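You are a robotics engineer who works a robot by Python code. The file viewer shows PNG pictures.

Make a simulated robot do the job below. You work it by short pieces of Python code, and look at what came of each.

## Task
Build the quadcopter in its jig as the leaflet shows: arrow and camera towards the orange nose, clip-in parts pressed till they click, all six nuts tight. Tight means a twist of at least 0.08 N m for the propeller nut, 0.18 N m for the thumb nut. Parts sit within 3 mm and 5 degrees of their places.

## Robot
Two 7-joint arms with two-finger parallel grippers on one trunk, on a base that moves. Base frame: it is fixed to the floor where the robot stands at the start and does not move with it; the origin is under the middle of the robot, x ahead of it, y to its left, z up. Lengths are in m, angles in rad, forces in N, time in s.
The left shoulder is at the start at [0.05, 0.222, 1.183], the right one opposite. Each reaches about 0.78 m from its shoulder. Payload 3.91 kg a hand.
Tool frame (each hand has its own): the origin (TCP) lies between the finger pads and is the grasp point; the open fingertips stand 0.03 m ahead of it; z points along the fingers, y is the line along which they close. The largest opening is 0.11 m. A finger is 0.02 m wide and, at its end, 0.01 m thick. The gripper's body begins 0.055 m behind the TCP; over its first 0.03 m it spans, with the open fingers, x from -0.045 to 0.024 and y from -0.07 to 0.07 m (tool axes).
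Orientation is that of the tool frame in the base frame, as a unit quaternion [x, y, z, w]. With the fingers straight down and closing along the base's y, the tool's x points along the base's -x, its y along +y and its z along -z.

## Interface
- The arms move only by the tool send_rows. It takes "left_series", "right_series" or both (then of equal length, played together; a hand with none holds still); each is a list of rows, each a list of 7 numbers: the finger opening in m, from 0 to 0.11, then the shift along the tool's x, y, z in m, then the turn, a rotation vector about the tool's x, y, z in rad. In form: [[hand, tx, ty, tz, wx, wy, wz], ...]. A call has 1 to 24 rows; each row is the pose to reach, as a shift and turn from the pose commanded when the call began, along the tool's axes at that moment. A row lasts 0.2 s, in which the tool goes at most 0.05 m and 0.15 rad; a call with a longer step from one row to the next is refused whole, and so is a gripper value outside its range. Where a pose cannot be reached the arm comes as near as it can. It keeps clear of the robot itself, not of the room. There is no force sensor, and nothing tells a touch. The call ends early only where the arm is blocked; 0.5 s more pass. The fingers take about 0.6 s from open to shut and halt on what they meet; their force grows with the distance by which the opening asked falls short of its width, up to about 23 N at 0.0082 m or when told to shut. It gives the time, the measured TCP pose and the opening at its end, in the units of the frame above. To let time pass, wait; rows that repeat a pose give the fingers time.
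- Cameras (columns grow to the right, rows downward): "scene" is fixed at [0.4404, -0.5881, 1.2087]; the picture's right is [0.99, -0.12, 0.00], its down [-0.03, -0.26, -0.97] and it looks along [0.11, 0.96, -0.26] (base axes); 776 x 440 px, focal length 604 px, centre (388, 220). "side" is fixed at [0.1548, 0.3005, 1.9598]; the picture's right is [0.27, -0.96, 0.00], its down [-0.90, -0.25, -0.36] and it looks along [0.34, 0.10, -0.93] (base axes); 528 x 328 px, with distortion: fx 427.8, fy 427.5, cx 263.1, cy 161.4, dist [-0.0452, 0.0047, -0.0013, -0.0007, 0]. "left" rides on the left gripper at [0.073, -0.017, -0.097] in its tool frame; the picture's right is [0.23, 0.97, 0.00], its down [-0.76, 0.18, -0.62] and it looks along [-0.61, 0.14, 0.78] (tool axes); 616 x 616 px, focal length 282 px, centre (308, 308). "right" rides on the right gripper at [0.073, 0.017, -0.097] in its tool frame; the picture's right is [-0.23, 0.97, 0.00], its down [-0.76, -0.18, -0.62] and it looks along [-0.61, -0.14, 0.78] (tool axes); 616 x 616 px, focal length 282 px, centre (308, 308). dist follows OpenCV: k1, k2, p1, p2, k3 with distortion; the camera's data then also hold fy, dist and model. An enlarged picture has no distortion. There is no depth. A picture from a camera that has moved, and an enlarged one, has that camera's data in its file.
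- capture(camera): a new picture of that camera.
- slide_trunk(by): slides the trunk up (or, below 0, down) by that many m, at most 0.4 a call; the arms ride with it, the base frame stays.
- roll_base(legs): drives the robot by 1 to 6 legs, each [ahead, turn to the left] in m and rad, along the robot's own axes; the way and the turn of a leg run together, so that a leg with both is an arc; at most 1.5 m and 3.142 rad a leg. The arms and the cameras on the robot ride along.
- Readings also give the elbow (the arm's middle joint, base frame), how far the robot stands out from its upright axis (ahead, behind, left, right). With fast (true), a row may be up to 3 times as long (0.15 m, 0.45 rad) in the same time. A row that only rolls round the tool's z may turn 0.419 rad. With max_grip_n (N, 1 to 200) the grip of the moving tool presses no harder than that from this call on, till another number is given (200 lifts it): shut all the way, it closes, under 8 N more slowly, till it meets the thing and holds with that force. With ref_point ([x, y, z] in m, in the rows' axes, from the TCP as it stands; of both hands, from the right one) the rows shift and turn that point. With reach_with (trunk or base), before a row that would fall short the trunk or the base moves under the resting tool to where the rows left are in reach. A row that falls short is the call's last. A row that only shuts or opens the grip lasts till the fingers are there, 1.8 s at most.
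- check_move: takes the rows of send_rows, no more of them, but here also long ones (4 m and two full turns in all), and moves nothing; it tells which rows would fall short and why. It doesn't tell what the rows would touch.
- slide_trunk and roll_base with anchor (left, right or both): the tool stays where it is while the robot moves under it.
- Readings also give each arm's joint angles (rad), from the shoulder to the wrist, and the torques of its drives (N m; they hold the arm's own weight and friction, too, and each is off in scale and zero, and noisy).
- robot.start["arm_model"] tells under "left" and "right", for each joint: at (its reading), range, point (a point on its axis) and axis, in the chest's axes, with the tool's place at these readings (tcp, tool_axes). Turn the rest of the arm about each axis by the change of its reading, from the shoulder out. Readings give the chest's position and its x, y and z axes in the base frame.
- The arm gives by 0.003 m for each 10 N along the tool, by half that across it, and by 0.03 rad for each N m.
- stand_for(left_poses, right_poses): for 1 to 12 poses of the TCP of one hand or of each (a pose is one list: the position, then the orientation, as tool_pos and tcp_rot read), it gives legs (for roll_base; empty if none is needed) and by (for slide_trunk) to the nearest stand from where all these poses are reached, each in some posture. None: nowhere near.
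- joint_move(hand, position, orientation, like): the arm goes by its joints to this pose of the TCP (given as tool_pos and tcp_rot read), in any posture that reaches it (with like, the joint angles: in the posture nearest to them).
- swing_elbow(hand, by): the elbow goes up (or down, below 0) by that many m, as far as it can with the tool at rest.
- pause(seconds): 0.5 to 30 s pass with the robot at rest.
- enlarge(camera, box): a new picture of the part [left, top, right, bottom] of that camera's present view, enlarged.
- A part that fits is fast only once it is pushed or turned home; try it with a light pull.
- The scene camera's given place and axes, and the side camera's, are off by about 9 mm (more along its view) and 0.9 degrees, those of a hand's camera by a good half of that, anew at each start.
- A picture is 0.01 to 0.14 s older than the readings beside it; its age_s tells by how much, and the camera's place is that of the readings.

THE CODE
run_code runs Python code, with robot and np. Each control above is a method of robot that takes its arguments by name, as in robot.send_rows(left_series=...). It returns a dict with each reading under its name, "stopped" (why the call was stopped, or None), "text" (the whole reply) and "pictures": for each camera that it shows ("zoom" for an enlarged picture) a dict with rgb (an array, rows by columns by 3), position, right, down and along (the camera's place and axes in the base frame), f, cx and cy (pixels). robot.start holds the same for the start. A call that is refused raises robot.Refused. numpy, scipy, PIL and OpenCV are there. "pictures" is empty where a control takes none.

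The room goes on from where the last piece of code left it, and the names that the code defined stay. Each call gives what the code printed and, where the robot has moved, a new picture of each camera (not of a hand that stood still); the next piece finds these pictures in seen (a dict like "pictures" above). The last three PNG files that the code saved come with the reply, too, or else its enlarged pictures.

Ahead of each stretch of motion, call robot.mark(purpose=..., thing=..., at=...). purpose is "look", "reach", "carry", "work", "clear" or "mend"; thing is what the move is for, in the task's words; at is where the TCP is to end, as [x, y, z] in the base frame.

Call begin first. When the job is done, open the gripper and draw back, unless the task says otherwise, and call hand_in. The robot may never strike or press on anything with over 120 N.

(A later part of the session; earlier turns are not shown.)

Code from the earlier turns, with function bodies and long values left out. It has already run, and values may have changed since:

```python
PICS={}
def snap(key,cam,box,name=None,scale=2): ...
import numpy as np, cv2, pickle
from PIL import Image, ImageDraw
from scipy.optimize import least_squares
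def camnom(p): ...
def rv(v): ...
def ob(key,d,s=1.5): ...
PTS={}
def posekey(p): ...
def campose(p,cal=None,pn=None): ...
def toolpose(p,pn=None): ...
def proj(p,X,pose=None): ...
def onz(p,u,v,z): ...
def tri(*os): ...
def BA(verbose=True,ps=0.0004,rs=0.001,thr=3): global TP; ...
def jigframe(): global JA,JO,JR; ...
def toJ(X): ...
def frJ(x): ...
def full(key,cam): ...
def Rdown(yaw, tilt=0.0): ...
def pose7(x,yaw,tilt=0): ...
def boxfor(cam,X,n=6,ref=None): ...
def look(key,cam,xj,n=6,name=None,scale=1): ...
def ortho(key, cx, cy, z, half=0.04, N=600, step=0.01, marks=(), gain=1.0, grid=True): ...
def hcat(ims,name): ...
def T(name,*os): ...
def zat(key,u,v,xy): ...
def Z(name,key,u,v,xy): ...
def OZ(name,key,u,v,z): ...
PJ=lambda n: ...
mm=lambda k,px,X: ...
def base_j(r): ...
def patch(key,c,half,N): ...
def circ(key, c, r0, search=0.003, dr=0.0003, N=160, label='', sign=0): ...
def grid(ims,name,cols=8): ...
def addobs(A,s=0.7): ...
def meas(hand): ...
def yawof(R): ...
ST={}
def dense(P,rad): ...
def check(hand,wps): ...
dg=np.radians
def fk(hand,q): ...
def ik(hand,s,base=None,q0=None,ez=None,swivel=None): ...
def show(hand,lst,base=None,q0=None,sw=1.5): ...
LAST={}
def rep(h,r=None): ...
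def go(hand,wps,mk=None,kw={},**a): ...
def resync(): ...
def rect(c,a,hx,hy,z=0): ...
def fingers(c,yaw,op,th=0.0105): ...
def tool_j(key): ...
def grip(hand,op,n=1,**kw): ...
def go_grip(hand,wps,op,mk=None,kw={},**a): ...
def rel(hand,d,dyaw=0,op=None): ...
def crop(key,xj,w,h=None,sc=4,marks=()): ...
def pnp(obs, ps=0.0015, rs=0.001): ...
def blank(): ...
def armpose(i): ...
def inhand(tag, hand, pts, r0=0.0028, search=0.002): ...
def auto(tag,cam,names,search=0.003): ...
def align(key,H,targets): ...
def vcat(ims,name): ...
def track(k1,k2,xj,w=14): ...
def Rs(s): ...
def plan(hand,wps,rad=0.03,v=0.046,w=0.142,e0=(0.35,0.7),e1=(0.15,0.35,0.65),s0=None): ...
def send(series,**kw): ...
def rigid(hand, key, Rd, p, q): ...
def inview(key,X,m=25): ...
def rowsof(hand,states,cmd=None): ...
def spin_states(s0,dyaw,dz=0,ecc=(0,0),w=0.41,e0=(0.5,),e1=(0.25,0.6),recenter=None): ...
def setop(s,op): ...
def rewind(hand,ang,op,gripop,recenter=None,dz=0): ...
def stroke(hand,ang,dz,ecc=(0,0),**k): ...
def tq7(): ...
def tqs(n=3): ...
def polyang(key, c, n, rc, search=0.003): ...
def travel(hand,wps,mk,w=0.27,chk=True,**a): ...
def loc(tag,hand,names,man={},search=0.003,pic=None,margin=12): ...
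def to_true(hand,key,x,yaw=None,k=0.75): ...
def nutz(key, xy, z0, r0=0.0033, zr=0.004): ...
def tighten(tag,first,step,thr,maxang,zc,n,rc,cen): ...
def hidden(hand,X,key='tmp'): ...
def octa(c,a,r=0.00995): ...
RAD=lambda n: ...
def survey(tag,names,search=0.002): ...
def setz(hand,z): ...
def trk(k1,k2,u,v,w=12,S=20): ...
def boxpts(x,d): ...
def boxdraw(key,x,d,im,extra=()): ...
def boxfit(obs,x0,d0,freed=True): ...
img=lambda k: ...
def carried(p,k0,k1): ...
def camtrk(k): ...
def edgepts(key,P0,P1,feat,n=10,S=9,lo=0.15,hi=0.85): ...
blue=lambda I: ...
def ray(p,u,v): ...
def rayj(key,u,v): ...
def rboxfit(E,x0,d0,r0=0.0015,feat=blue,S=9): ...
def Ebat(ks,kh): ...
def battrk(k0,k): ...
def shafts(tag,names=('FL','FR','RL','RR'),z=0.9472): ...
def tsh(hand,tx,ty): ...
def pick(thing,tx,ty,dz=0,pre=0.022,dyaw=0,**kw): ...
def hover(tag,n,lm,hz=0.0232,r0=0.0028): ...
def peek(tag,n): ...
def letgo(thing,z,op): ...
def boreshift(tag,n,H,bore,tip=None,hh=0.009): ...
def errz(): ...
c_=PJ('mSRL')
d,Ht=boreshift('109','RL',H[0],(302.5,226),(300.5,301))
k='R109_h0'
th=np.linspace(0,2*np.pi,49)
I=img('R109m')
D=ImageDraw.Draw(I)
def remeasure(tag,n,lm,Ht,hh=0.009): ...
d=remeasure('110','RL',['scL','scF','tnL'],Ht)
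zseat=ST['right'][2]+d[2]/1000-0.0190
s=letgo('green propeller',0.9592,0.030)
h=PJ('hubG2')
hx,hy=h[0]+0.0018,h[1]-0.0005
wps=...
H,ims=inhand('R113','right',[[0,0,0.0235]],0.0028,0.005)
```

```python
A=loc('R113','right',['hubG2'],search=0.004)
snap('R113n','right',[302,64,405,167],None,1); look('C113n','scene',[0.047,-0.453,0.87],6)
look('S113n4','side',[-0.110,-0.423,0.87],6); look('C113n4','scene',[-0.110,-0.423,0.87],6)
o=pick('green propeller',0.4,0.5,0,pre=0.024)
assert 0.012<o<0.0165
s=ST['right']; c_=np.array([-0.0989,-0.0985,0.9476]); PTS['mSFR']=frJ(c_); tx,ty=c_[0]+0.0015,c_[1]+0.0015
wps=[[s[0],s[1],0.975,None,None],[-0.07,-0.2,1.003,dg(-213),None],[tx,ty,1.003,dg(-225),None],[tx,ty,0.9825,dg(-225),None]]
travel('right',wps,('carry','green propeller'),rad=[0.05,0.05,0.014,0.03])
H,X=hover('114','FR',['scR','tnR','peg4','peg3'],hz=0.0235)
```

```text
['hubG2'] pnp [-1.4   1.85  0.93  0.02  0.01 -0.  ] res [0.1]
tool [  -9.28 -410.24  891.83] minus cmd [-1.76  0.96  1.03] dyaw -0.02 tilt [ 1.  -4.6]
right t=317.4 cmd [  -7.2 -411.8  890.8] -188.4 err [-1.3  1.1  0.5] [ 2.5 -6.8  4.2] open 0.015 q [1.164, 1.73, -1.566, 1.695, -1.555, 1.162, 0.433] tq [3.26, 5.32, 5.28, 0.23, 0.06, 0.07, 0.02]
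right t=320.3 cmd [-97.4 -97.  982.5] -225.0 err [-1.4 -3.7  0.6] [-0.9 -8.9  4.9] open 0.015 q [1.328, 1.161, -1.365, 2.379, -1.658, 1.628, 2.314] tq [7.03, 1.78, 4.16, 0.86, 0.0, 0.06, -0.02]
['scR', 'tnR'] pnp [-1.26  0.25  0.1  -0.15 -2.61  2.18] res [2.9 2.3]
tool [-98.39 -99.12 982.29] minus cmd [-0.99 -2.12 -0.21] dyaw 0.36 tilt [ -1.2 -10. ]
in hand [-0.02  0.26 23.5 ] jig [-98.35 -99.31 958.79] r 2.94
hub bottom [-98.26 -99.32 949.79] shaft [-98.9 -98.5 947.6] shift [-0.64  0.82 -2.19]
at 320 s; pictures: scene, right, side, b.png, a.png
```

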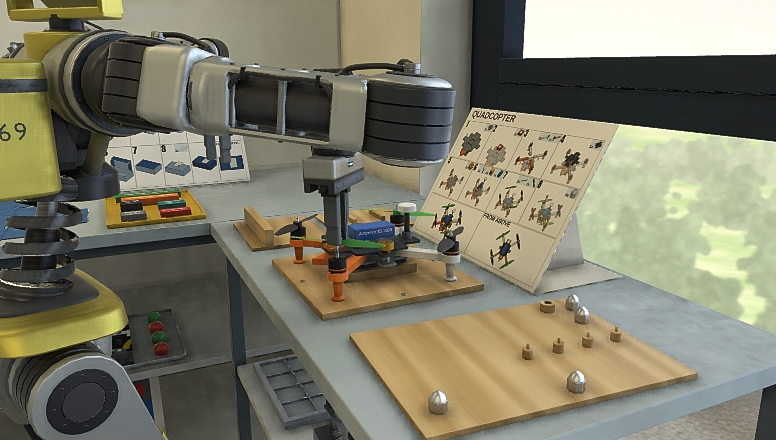

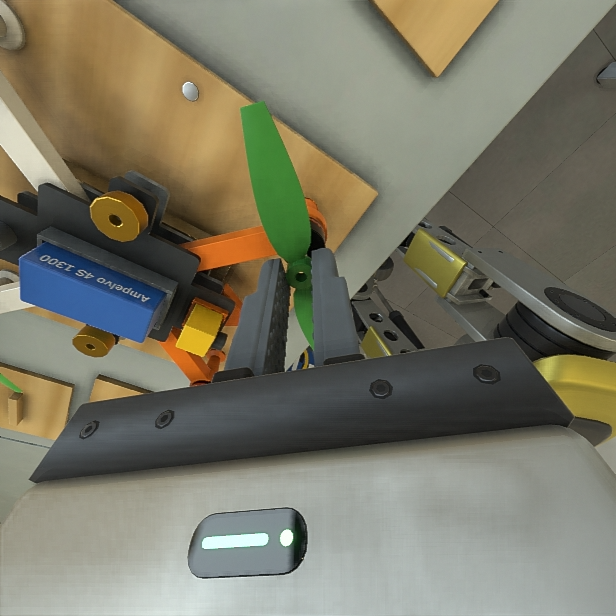

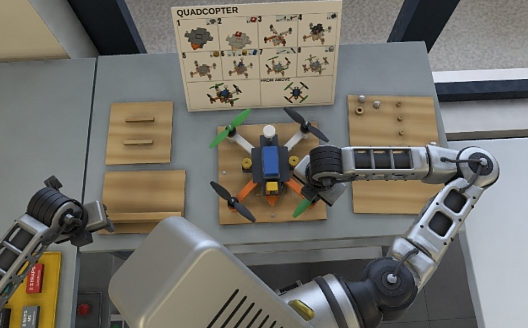

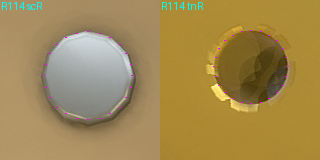

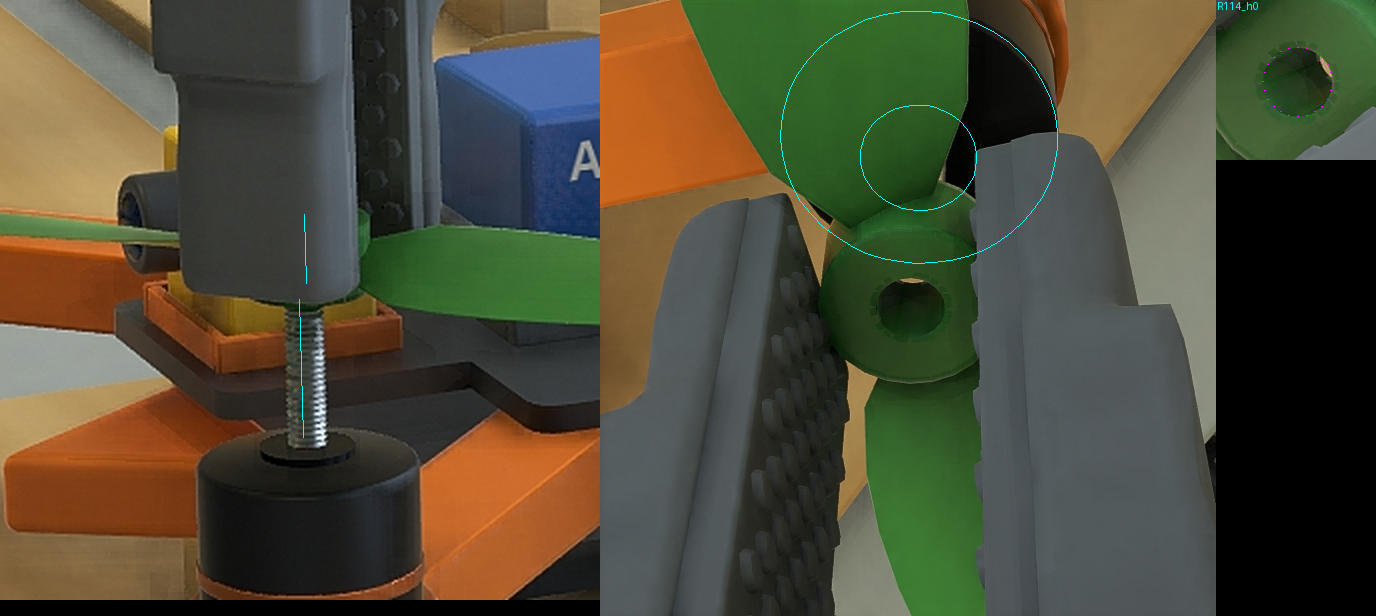

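```python
c_=PJ('mSFR'); print('hub radius in px',np.linalg.norm(proj('C114c',frJ(c_+[0.0072,-0.0022,0]))-proj('C114c',frJ(c_))))
d,Ht=boreshift('114','FR',H,(309,220),(303.5,299))
snap('R114m','right',[250,195,353,298],None,1); I=img('R114m'); I=Image.fromarray((255*(np.asarray(I)/255.)**0.6).astype(np.uint8)); D=ImageDraw.Draw(I)
for r_,z_ in((0.014,0.9262),(0.014,0.9135)): D.line([tuple(x-.5) for x in proj('R114m',frJ(np.c_[c_[0]+r_*np.cos(th),c_[1]+r_*np.sin(th),0*th+z_]))],fill=(0,255,255))
I.save('a.png')
```

```text
hub radius in px 60.77550217701385
bore top [-98.1 -99.3 958.3] [0.42, 0.42]
in tool [ 0.13  0.1  24.02]
shaft correction [ 0.41 -0.11  0.12]
bottom [-98.04 -99.32 949.27] shift [-0.45  0.71 -1.67]
at 320 s; pictures: a.png
```

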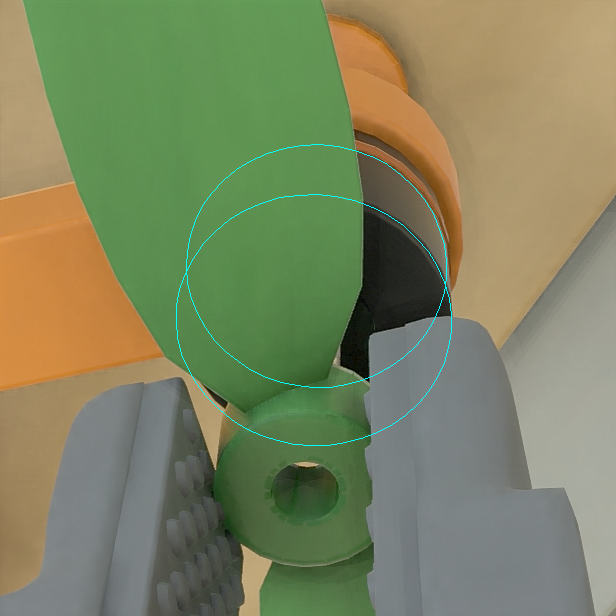

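```python
PTS['mSFR']=frJ([-0.0986,-0.0986,0.9476])
go('right',[rel('right',[-0.5,0.3,-0.8])],('carry','green propeller'),v=0.003)
d=remeasure('115','FR',['scR','tnR'],Ht)
assert np.abs(d[:2]).max()<1.4
zseat=ST['right'][2]+d[2]/1000-0.0190
go('right',[rel('right',[0.8*d[0],0.8*d[1],-0.3]),rel('right',[0.8*d[0],0.8*d[1],d[2]-4.5])],('carry','green propeller'),v=0.003,rad=0.0003)
peek('116','FR')
if errz()<2.8:
    go('right',[setz('right',zseat-0.0028)],('carry','green propeller'),v=0.007); peek('117','FR')
print(zseat)
```

```text
right t=320.9 cmd [-97.9 -96.7 981.7] -225.0 err [-0.5 -2.5 -1. ] [-1.5 -6.1  2.9] open 0.015 q [1.323, 1.159, -1.368, 2.382, -1.663, 1.627, 2.318] tq [6.76, 1.29, 4.8, 0.64, 0.01, -0.03, -0.03]
['scR', 'tnR'] pnp [-1.03  2.4   0.15 -0.05 -1.93  1.85] res [2.3 1.7]
tool [-99.09 -98.55 980.91] minus cmd [-1.19 -1.85 -0.79] dyaw 0.32 tilt [-1.4 -9.2]
shift [ 0.17  0.16 -0.28]
right t=322.1 cmd [-97.8 -96.6 976.9] -225.0 err [-0.5 -2.5 -0.5] [-5.9 -5.7  2.9] open 0.015 q [1.312, 1.152, -1.375, 2.377, -1.679, 1.621, 2.318] tq [7.2, 0.52, 4.64, 0.67, -0.05, -0.33, 0.03]
right t=323.7 cmd [-97.8 -96.6 959.6] -225.0 err [-0.9 -2.   2.7] [ 0.2 -7.2  4.9] open 0.015 q [1.276, 1.154, -1.396, 2.374, -1.731, 1.59, 2.316] tq [4.11, 1.54, 3.33, 0.67, 0.3, -0.56, 0.01]
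0.962415664600464
at 324 s; pictures: scene, right, side, a.png
```

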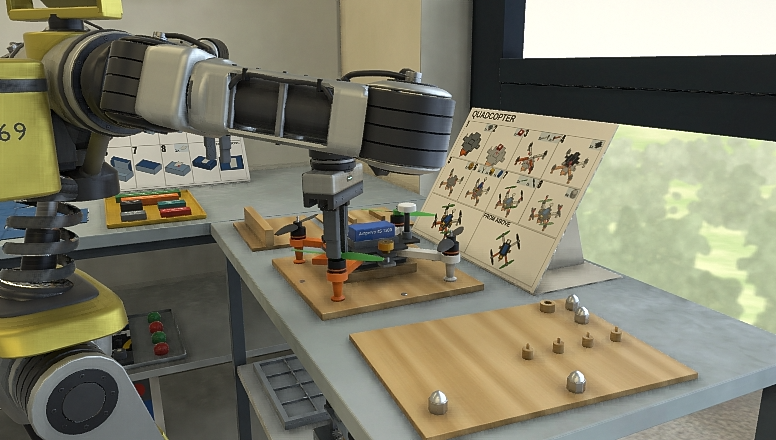

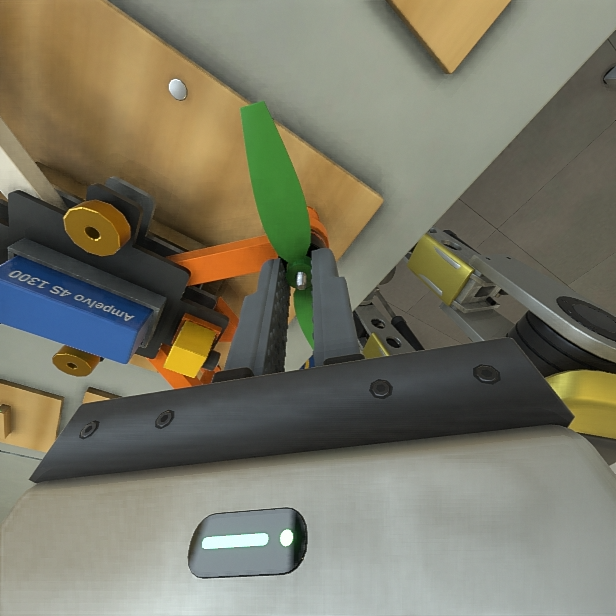

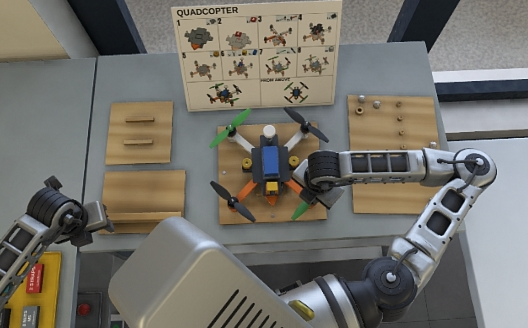

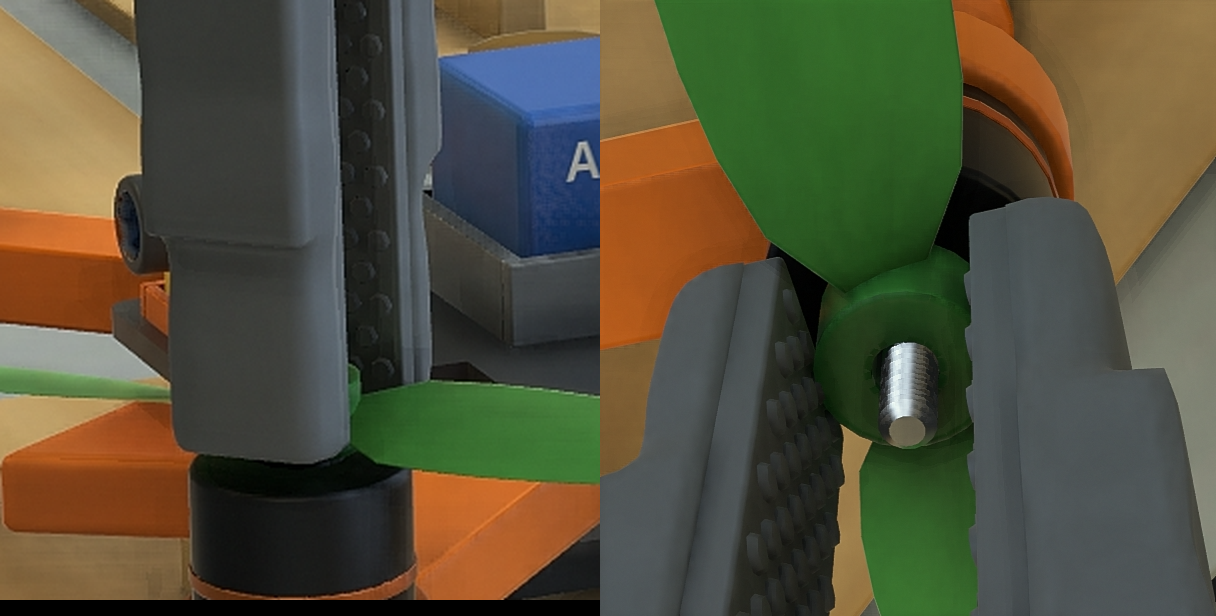

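```python
NUT={'N1':[0.2011,-0.2756,28.7],'N2':[0.1810,-0.3167,8.9],'N3':[0.047,-0.453,0],'N4':[-0.110,-0.423,0]}
ims=[];ims2=[]
for n,v_ in NUT.items():
    look('S118'+n,'side',[v_[0],v_[1],0.87],6); look('C118'+n,'scene',[v_[0],v_[1],0.87],6)
    ims.append(ortho('S118'+n,v_[0],v_[1],0.870,0.018,360,0.005,[octa(v_[:2],v_[2])])); ims2.append(crop('C118'+n,[v_[0],v_[1],0.868],180,180,2))
o=Image.new('RGB',(1440,720))
for i in range(4): o.paste(ims[i],(360*i,0)); o.paste(ims2[i],(360*i,360))
o.save('a.png')
snap('lf9','side',[290,45,345,85],None,1)
hcat([img('lf9').resize((900,int(900*img('lf9').height/img('lf9').width))),ortho('R113n',0.047,-0.453,0.870,0.018,500,0.005)],'b.png')
```

```text
at 324 s; pictures: a.png, b.png
```

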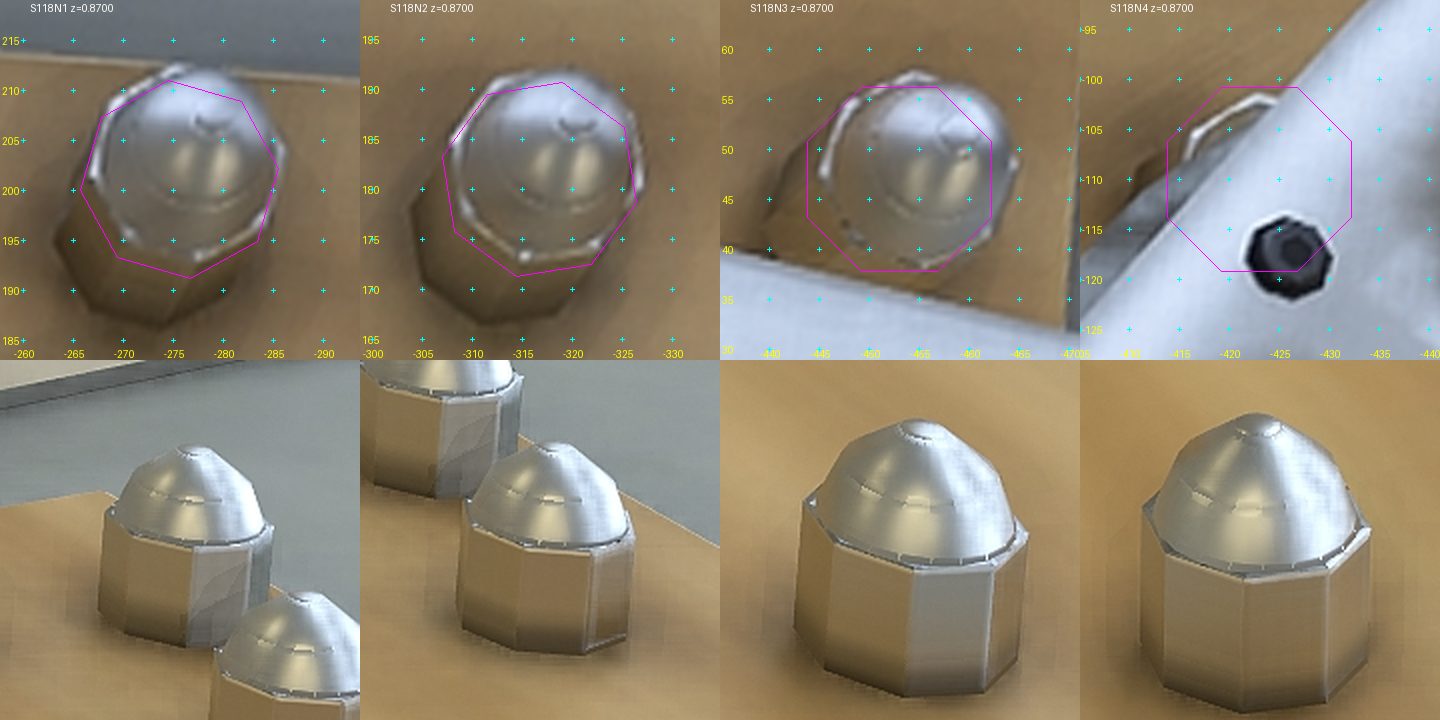

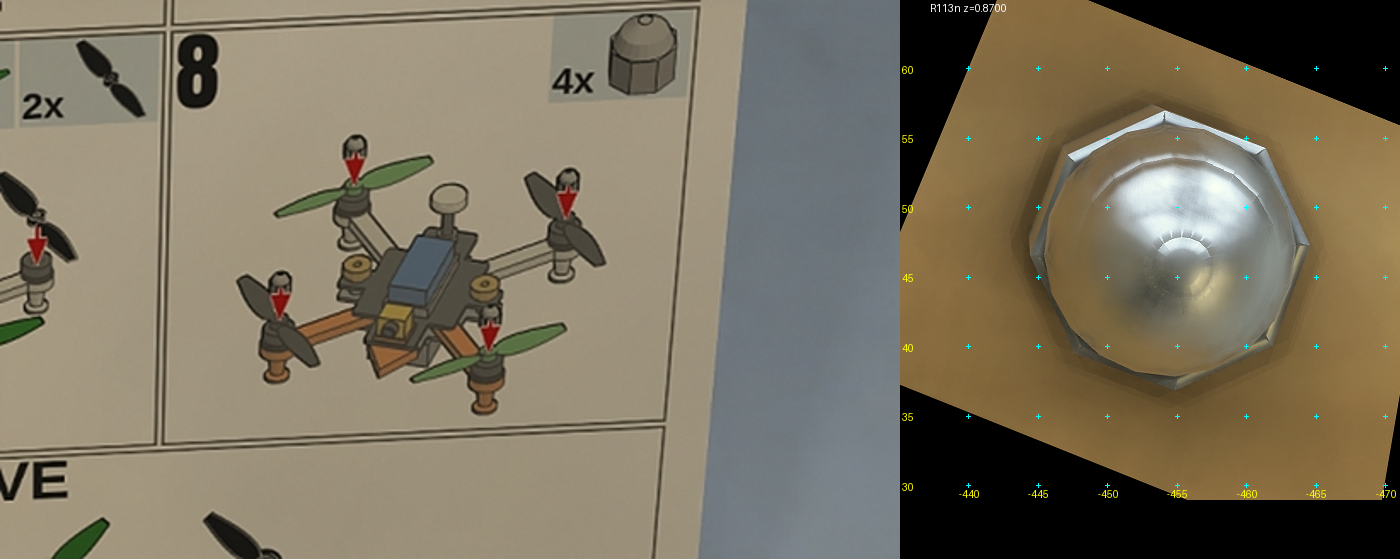

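```python
def octfit(key,pts,z,c0):
    P=np.array([toJ(onz(key,u_,v_,z))[:2] for u_,v_ in pts])
    def res(x):
        d=P-x[:2]; a=np.arctan2(d[:,1],d[:,0]); k=np.round((a-x[2])/(np.pi/4)); e=x[2]+k*np.pi/4
        return (d-0.00985*np.c_[np.cos(e),np.sin(e)]).ravel()*1000
    b=min((least_squares(res,np.r_[c0,a],x_scale=[1e-3,1e-3,.1]) for a in np.arange(0,.78,.13)),key=lambda o:o.cost); print((b.x[:2]*1000).round(1),'normal',((np.degrees(b.x[2])+22.5)%45).round(1),b.fun.round(1)); return [b.x[0],b.x[1],(np.degrees(b.x[2])+22.5)%45]
NUT['N4']=octfit('C118N4c',[(83,335),(160,353),(246,339),(288,295)],0.858,[-0.11,-0.423])
octfit('C118N3c',[(104,309),(185,337),(265,333),(297,296)],0.858,[0.047,-0.454])
octfit('C118N4c',[(86,196),(164,219),(250,207),(290,170),(62,148)],0.870,[-0.11,-0.423])
NUT['N3']=[0.047,-0.4545,24.5]
q0=LAST['r']['right_joint angles']
for nm,p_ in(('N4',[-0.11,-0.423,0.8915]),('N3',[0.047,-0.4545,0.8915]),('N2',[0.181,-0.3167,0.8915]),('N1',[0.201,-0.2756,0.8915]),('FR',[-0.099,-0.099,0.975]),('FL',[-0.099,0.099,0.975]),('RL',[0.099,0.099,0.975]),('RR',[0.099,-0.099,0.975])):
    q,e=ik('right',np.r_[p_,dg(-180)],None,q0,swivel=1.5); print(nm,q.round(2),round(e,4),'az',round(np.degrees(q[6])))
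```

```text
[-111.6 -423.6] normal 37.0 [-0.4 -0.3 -0.3  0.4 -0.   0.1  0.7 -0.1]
[  47.6 -453.9] normal 25.8 [-0.1  0.1 -0.1 -0.1 -0.1 -0.2  0.3  0.2]
[-110.4 -422.5] normal 32.3 [-0.2 -0.2 -0.   0.1  0.2  0.2 -0.  -0.2  0.   0.1]
N4 [ 1.96  2.18 -2.1   1.99 -1.86  1.48  0.21] 0.0 az 12
N3 [-0.16  1.36  0.09  1.32 -1.76  1.45  0.06] 0.0 az 3
N2 [ 1.21  0.98 -1.28  0.85 -1.71  1.43  0.18] 0.0 az 10
N1 [ 1.27  0.85 -1.34  0.74 -1.7   1.43  0.2 ] 0.0 az 11
FR [ 1.34  1.16 -1.39  2.37 -1.66  1.61  1.53] 0.0 az 88
FL [ 1.48  0.41 -1.53  1.92 -1.65  1.6   1.83] 0.0 az 105
RL [ 1.5   0.3  -1.51  1.09 -1.65  1.58  1.12] 0.0 az 64
RR [ 1.45  0.9  -1.45  1.54 -1.65  1.59  0.96] 0.0 az 55
at 324 s; pictures: none, as the robot has not moved
```

```python
NUT['N4']=[-0.111,-0.423,34]
s=letgo('green propeller',0.9622,0.030)
hx,hy=NUT['N4'][0]-0.001,NUT['N4'][1]+0.001
wps=[[s[0],s[1],1.0,None,0.030],[hx,hy,0.975,dg(-66),0.034],[hx,hy,0.93,dg(-56),0.034],[hx,hy,0.8920,dg(-56),0.034]]
print(check('right',wps))
travel('right',wps,('reach','propeller nut'),rad=[0.016,0.03,0.015,0.03],w=0.3)
look('C119b','scene',PJ('mSFR'),6)
look('C119','scene',[hx,hy,0.87],6)
snap('R119','right',[250,225,353,328],None,1)
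t,y,w=tool_j('R119'); print(t*1000,np.degrees(y))
hcat([crop('C119',[hx,hy,0.87],300,300,2),crop('C119b',PJ('mSFR'),250,300,2),ortho('R119',t[0],t[1],0.870,0.025,600,0.005,[octa(t[:2],np.degrees(y))]+fingers(t,y,0.034))],'a.png')
```

```text
right t=324.6 cmd [-97.8 -96.6 962.2] -225.0 err [-1.1 -1.8 -0.1] [ 0.2 -7.2  2.9] open 0.0301 q [1.274, 1.155, -1.396, 2.375, -1.73, 1.588, 2.316] tq [6.74, 2.67, 4.18, 1.3, -0.08, -0.02, 0.05]
(7, 'every row is in reach')
right t=327.9 cmd [-112. -422.  892.] -56.0 err [-0.3 -0.3  0.3] [ 3.9 -8.   1.8] open 0.0332 q [1.304, 2.053, -1.794, 2.0, -1.651, 1.091, -1.887] tq [-0.91, 3.03, 4.8, 0.18, 0.02, -0.02, 0.09]
[-111.32707699 -422.50816439  892.02472072] -56.02887571239488
at 328 s; pictures: scene, right, side, a.png
```

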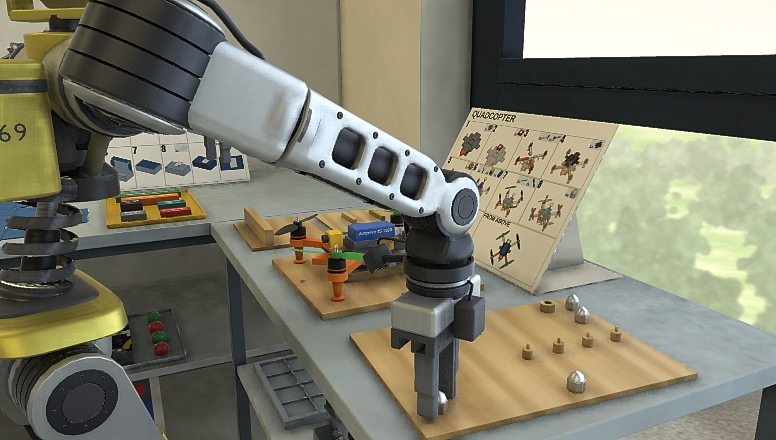

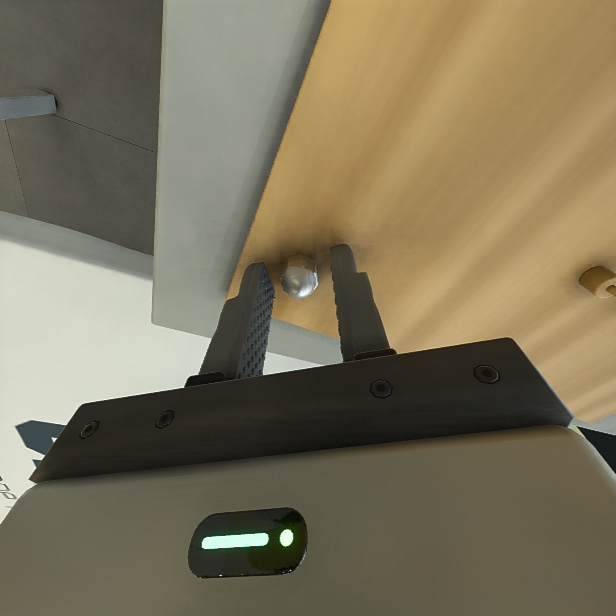

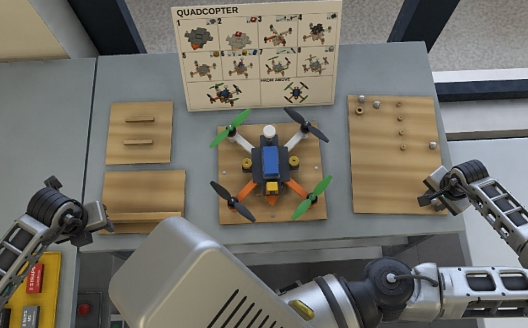

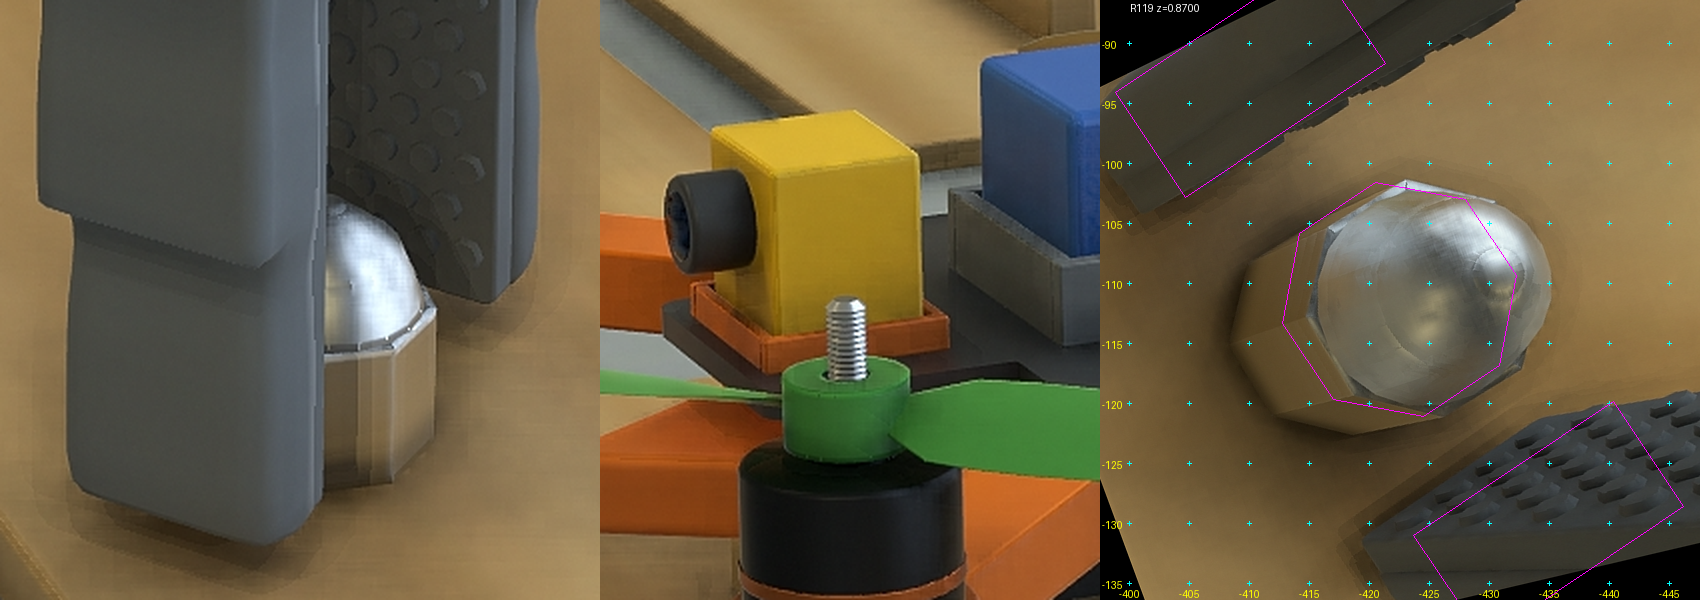

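```python
crop('C119',[hx,hy,0.87],300,300,2)
ut=proj('R119',frJ([-0.110,-0.4307,0.870]))
X=T('dome top',('R119',*ut),('C119c',334,210)); R,t=toolpose(PICS['R119']); print('in tool',(R.T@(frJ(X)-t)*1000).round(2))
Z('top of N4 by scene','C118N4c',178,66,NUT['N4'][:2]); Z('top of N3 by scene','C118N3c',196,69,[0.0473,-0.4542])
shafts('119')
I=img('R119'); ImageDraw.Draw(I).ellipse([ut[0]-3,ut[1]-3,ut[0]+3,ut[1]+3],outline=(255,0,255)); I.save('b.png')
```

```text
dome top [-111.3 -424.6  879.6] [0.8, 0.8]
in tool [-1.75 -1.27 12.45]
top of N4 by scene [-110.7 -423.2  879.4]
top of N3 by scene [  46.9 -453.9  880. ]
at 328 s; pictures: a.png, b.png
```

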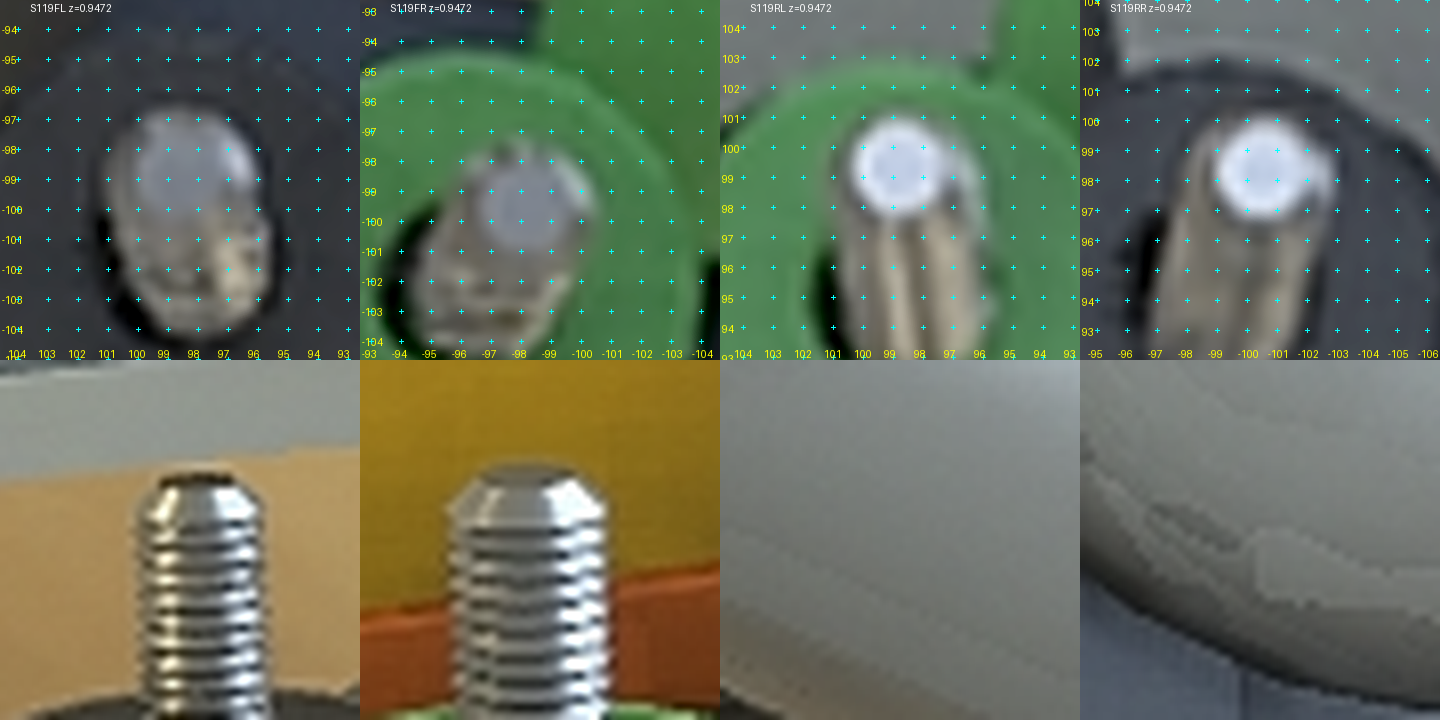

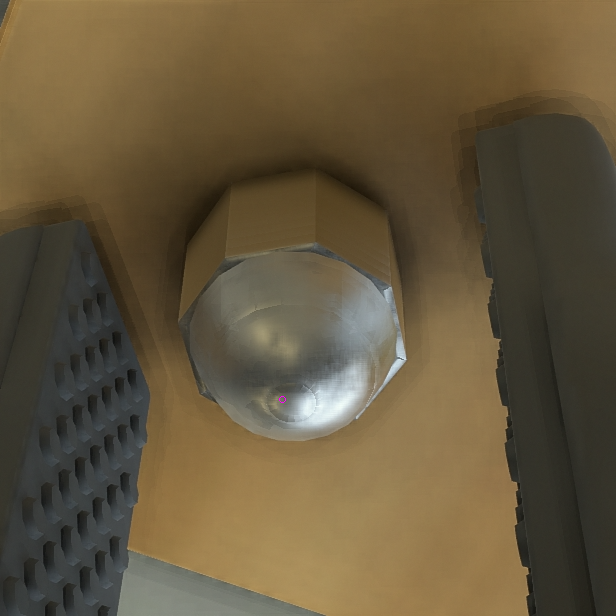

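```python
X=T('dome top',('R119',297,401),('C119c',334,210)); print('in tool',(R.T@(frJ(X)-t)*1000).round(2))
def prismfit(key,top,bot,dome=None,z0=0.022,zs=0.001,rc=None):
    R,t=toolpose(PICS[key])
    def pts(x,h): a=x[3]+np.arange(8)*np.pi/4; return proj(key,t+(R@np.c_[x[0]+x[4]*np.cos(a),x[1]+x[4]*np.sin(a),0*a+x[2]+h].T).T)
    def res(x):
        o=[]
        for L,h in((top,0),(bot,0.012)):
            P=pts(x,h)
            for p_ in L: d=P-p_; o+=list(d[np.argmin((d**2).sum(1))]/1.5)
        if dome is not None: o+=list((proj(key,t+R@[x[0],x[1],x[2]-0.0097])-dome)/3)
        return np.r_[o,(x[2]-z0)/zs,(x[4]-(rc or 0.00985))/(0.00003 if rc else 0.0003)]
    b=min((least_squares(res,[0,0,z0,a,0.00985],x_scale=[1e-3,1e-3,1e-3,.1,1e-3]) for a in np.arange(0,.78,.13)),key=lambda o:o.cost); x=b.x
    print('nut in tool',(x[:3]*1000).round(2),'flats off',round((np.degrees(x[3]))%45-22.5,1),'rc',round(x[4]*1000,2),'res',np.abs(b.fun).max().round(1)); return x
x=prismfit('R119',[(226,259),(318,244),(388,288),(405,359),(201,393),(179,321)],[(230,183),(316,170),(386,209)],(297,401),0.0221)
for n,xy in(('FL',(-98.7,98.3)),('FR',(-99.5,-98.2)),('RL',(99.35,98.9)),('RR',(98.35,-100.5))):
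    us=proj('S119'+n,frJ([xy[0]/1000,xy[1]/1000,0.9472])); PTS['mS'+n]=onz('S119'+n,*us,0.9477); print(n,PJ('mS'+n)*1000)
crop('C119FR',PJ('mSFR'),45,45,8)
ims=survey('S21',['tnL','tnR']); blank()
```

```text
dome top [-110.6 -424.2  879.4] [0.34, 0.34]
in tool [-1.82 -0.46 12.64]
nut in tool [-0.66 -0.93 20.54] flats off 2.3 rc 9.78 res 2.8
FL [-98.8411454   98.26876347 947.7       ]
FR [-99.64074704 -98.13339087 947.7       ]
RL [ 99.11023713  98.8684647  947.7       ]
RR [  98.11073507 -100.4322456   947.7       ]
tnL [  0.44  60.01 929.8 ] r 3.3
tnR [ -0.22 -59.98 929.8 ] r 3.28
at 328 s; pictures: a.png
```

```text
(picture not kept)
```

```python
o=pick('propeller nut',-1.2,-0.6,0,pre=0.026)
assert 0.016<o<0.021
s=ST['right']; c_=PJ('mSFR'); tx,ty=c_[0]+0.0010,c_[1]+0.0020
wps=[[s[0],s[1],0.965,dg(-40),None],[-0.103,-0.2,1.003,dg(35),None],[tx,ty,1.003,dg(68),None],[tx,ty,0.9865,dg(73),None]]
print(check('right',wps))
travel('right',wps,('carry','propeller nut'),rad=[0.04,0.05,0.012,0.03])
def nuthover(tag,n,lm):
    c_=PJ('mS'+n); look('C'+tag,'scene',c_,6); loc('R'+tag,'right',lm,pic='b.png'); snap('R'+tag,'right',[250,225,353,328],None,1)
    hcat([crop('C'+tag,c_,300,300,2,[np.array([c_,c_-[0,0,0.01]])]),img('R'+tag)],'a.png')
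nuthover('120','FR',['scR','scN','tnR','tnL'])
```

```text
right t=328.6 cmd [-111.8 -423.3  892. ] -56.0 err [-0.2 -0.7 -0.4] [  4.3 -10.8   1.8] open 0.0179 q [1.304, 2.054, -1.794, 1.998, -1.649, 1.091, -1.89] tq [-0.29, 3.83, 4.84, 0.29, 0.03, -0.01, 0.03]
(5, 'every row is in reach')
right t=331.4 cmd [-98.6 -96.1 986.5] 73.0 err [-2.1 -3.2 -1.5] [ 0.9 -6.3  0.7] open 0.0179 q [1.34, 1.157, -1.372, 2.389, -1.649, 1.63, -2.868] tq [6.83, 0.91, 4.71, 1.02, -0.02, 0.03, 0.0]
['scR', 'scN'] pnp [-0.57  2.   -0.91 -0.14 -0.4   0.96] res [0.9 0.9]
tool [-100.92  -97.79  984.72] minus cmd [-2.28 -1.65 -1.78] dyaw -0.1 tilt [-0.9 -7.3]
at 331 s; pictures: scene, right, side, b.png, a.png
```

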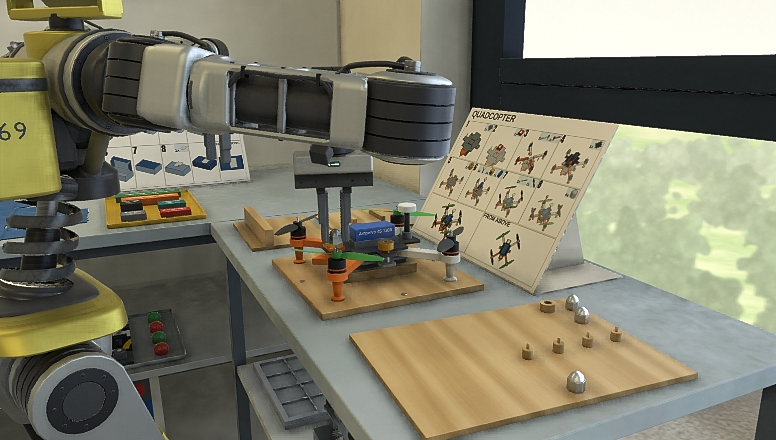

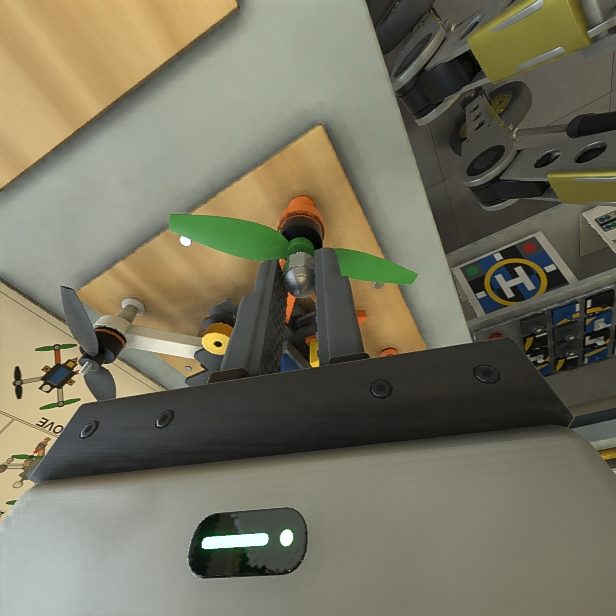

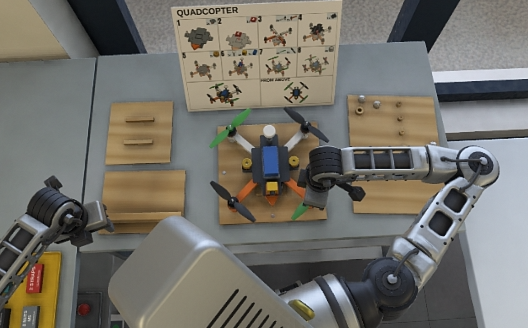

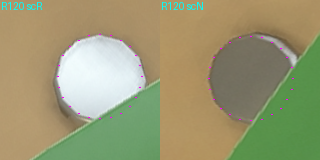

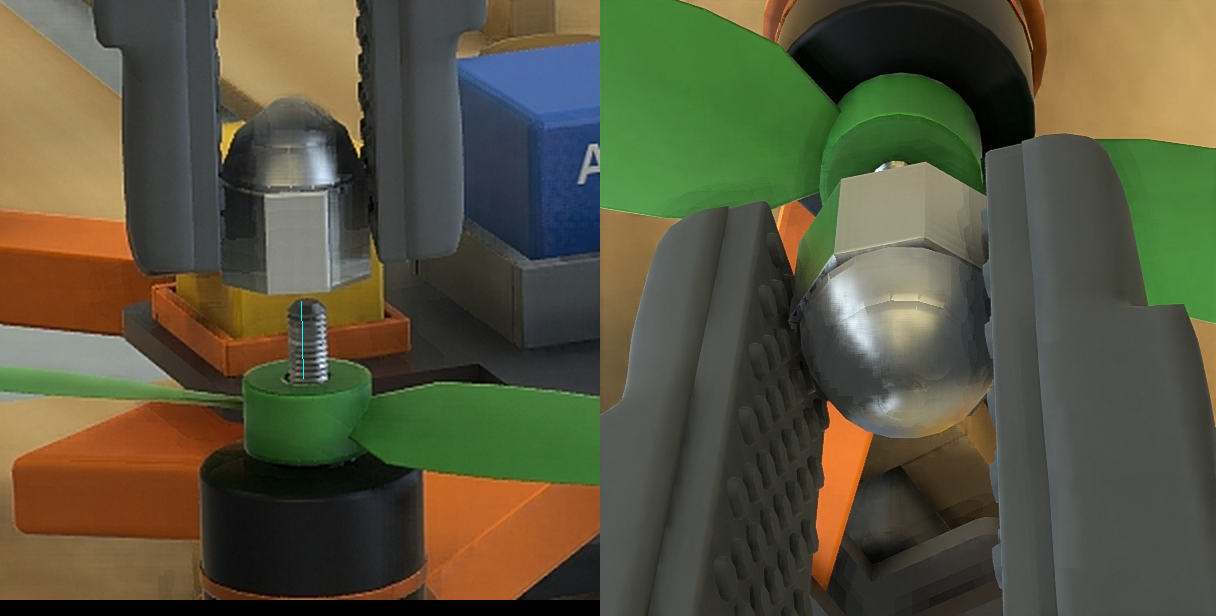

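```python
def nutfit(obs,x0,rc=0.00985,h=0.012,free=False):
    # obs: (key, 't'/'b', (u,v)); corners matched to the nearest
    def res(x):
        a=x[3]+np.arange(8)*np.pi/4; o=[]
        for k,w_,p_ in obs:
            P3=np.c_[x[0]+x[4]*np.cos(a),x[1]+x[4]*np.sin(a),0*a+x[2]+(x[5] if w_=='t' else 0)]
            R_,c0=campose(PICS[k]); near=((P3-x[:3])[:,:2]@(toJ(c0)-x[:3])[:2]/np.linalg.norm((toJ(c0)-x[:3])[:2]))>-0.004
            d=proj(k,frJ(P3[near]))-p_; o+=list(d[np.argmin((d**2).sum(1))]/1.3)
        return np.r_[o,(x[4]-rc)/(0.0003 if free else 0.00005),(x[5]-h)/(0.0005 if free else 0.00005)]
    b=min((least_squares(res,np.r_[x0,a,rc,h],x_scale=[1e-3,1e-3,1e-3,.1,1e-3,1e-3]) for a in np.arange(0,.78,.13)),key=lambda o:o.cost); x=b.x
    print('nut bottom',(x[:3]*1000).round(2),'normal',round((np.degrees(x[3])+22.5)%45,1),'rc,h',(x[4:]*1000).round(2),'res',np.abs(b.fun).max().round(1)); return x
crop('C120',PJ('mSFR'),300,300,2)
obs=[('R120','b',(239,177)),('R120','b',(323,162)),('R120','t',(233,254)),('R120','t',(324,236)),('C120c','t',(265,194)),('C120c','t',(329,193)),('C120c','b',(268,294)),('C120c','b',(331,291))]
xn=nutfit(obs,[-0.101,-0.098,0.951],free=True)
R,t=toolpose(PICS['R120']); Nt=R.T@(frJ(xn[:3])-t); print('in tool',(Nt*1000).round(2))
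def circfit(obs,x0,r,fixz=False):
    def res(x):
        o=[]
        for k,p_,dz,rr in obs:
            X=toJ(onz(k,*p_,x[2]+dz)); o.append((np.linalg.norm(X[:2]-x[:2])-(rr or r))/0.0001)
        return np.r_[o,(x[2]-x0[2])/(0.00005 if fixz else 0.0005)]
    b=least_squares(res,x0,x_scale=1e-3); print('circle',(b.x*1000).round(2),b.fun.round(1)); return b.x
hub=circfit([('R120',p_,0,None) for p_ in[(221,180),(235,145),(265,121),(300,114),(340,122),(370,145),(381,170)]]+[('C120c',p_,0,None) for p_ in[(243,378),(371,378),(307,397),(270,362),(345,362)]],[-0.0995,-0.098,0.9377],0.0075)
Z('shaft tip','C120c',307,302,PJ('mSFR')[:2])
a,d=rayj('C120c',307,302); c_=PJ('mSFR'); print('on scene ray',(a+d*((c_-a)@d))*1000)
```

```text
nut bottom [-100.31  -97.29  951.45] normal 26.6 rc,h [10.   12.65] res 3.0
in tool [-0.61 -0.2  33.27]
circle [-99.75 -97.97 937.84] [ 1.  -1.4 -1.4 -1.   1.9  5.2  5.7 -0.7 10.4  6.1  4.9  4.6  0.3]
shaft tip [-99.1 -98.3 947.7]
on scene ray [-99.05868295 -98.36008327 947.66029729]
at 331 s; pictures: none, as the robot has not moved
```

```python
PTS['mSFR']=frJ([-0.0992,-0.0982,0.9477])
go('right',[rel('right',[0.7,-1.2,-2.2])],('carry','propeller nut'),v=0.003)
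nuthover('121','FR',['scR','scN'])
R,t=toolpose(PICS['R121']); B=toJ(t+R@Nt); print('nut bottom',(B*1000).round(2),'shift',((PJ('mSFR')-B)*1000).round(2))
```

```text
right t=332.4 cmd [-97.9 -97.3 984.3] 73.0 err [-0.7 -0.8 -0.8] [ 0.9 -6.3 -2.1] open 0.0179 q [1.339, 1.155, -1.374, 2.381, -1.655, 1.628, -2.873] tq [6.8, 1.74, 4.81, 0.8, 0.11, 0.02, 0.02]
['scR', 'scN'] pnp [-0.75  2.03  0.25 -0.14 -0.45  1.11] res [1. 1.]
tool [-98.71 -97.3  983.94] minus cmd [-0.77  0.04 -0.36] dyaw -0.21 tilt [-0.6 -5.9]
nut bottom [-98.14 -96.8  950.67] shift [-1.06 -1.4  -2.97]
at 332 s; pictures: scene, side, b.png, a.png
```

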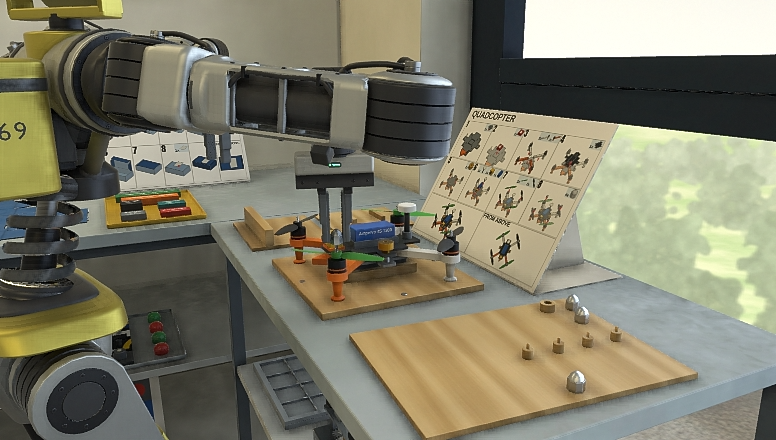

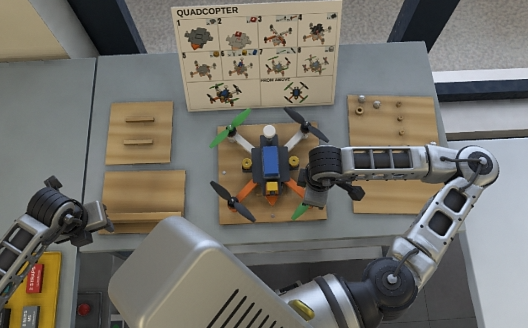

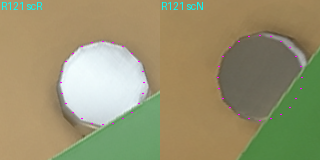

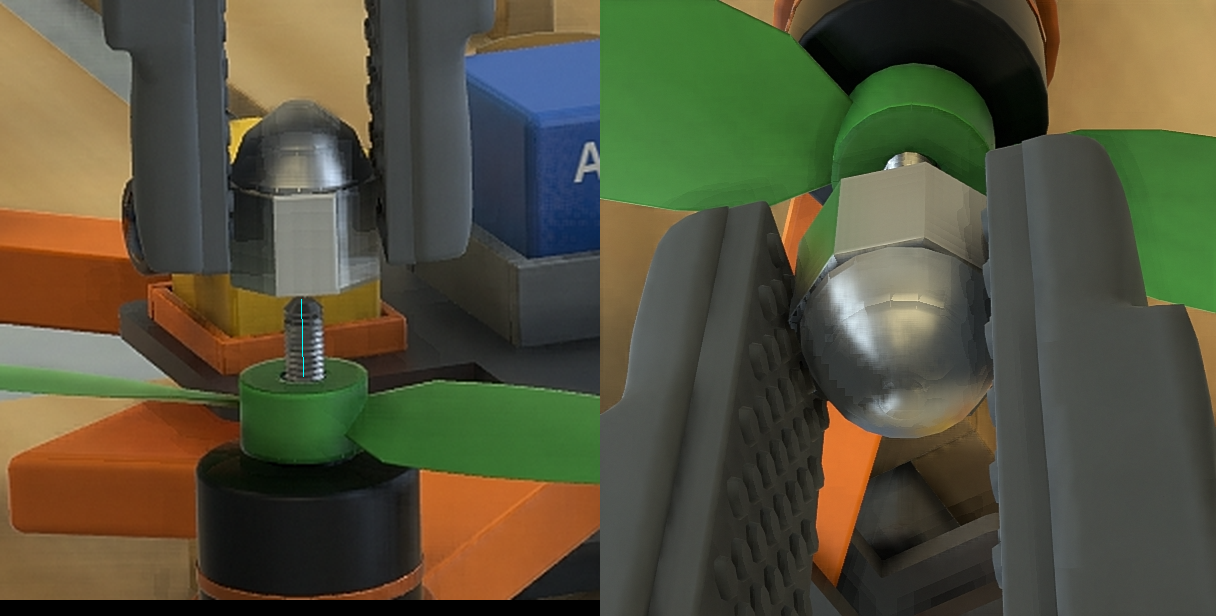

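```python
go('right',[rel('right',[-0.9,-1.2,-1.2])],('carry','propeller nut'),v=0.003)
d=remeasure('122','FR',['scR','scN'],Nt,0)
assert np.abs(d[:2]).max()<1.2
ztip=ST['right'][2]+d[2]/1000; print('cmd z at tip',ztip)
go('right',[rel('right',[0.8*d[0],0.8*d[1],-0.5]),rel('right',[0.8*d[0],0.8*d[1],d[2]-4.0])],('carry','propeller nut'),v=0.003,rad=0.0003)
nuthover('123','FR',['scR','scN'])
R,t=toolpose(PICS['R123']); B=toJ(t+R@Nt); print('nut bottom',(B*1000).round(2))
```

```text
right t=333.5 cmd [-98.8 -98.5 983.1] 73.0 err [-1.5 -0.4 -1.6] [ 0.9 -6.3 -2.1] open 0.0179 q [1.332, 1.159, -1.375, 2.386, -1.662, 1.623, -2.871] tq [7.03, 1.14, 4.66, 0.41, 0.15, 0.11, -0.03]
['scR', 'scN'] pnp [ 0.46  2.83  0.42 -0.04 -0.35  0.64] res [0.6 0.6]
tool [-99.35 -98.11 981.86] minus cmd [-0.5   0.43 -1.24] dyaw -0.21 tilt [-1.6 -6.6]
shift [-0.45 -0.56 -0.9 ]
cmd z at tip 0.9821992892638818
right t=334.6 cmd [-99.2 -99.  978.2] 73.0 err [ 0.1 -1.3 -1.3] [ 0.9 -6.3 -2.1] open 0.0179 q [1.319, 1.164, -1.382, 2.386, -1.677, 1.613, -2.876] tq [6.83, 1.62, 4.68, 1.01, -0.05, -0.06, 0.05]
['scR', 'scN'] pnp [-0.39  2.02  0.08 -0.04 -0.24  0.53] res [0.5 0.5]
tool [-99.64 -99.48 977.55] minus cmd [-0.45 -0.5  -0.65] dyaw -0.21 tilt [-1.8 -7.7]
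nut bottom [-99.02 -99.02 944.29]
at 335 s; pictures: scene, right, side, b.png, a.png
```

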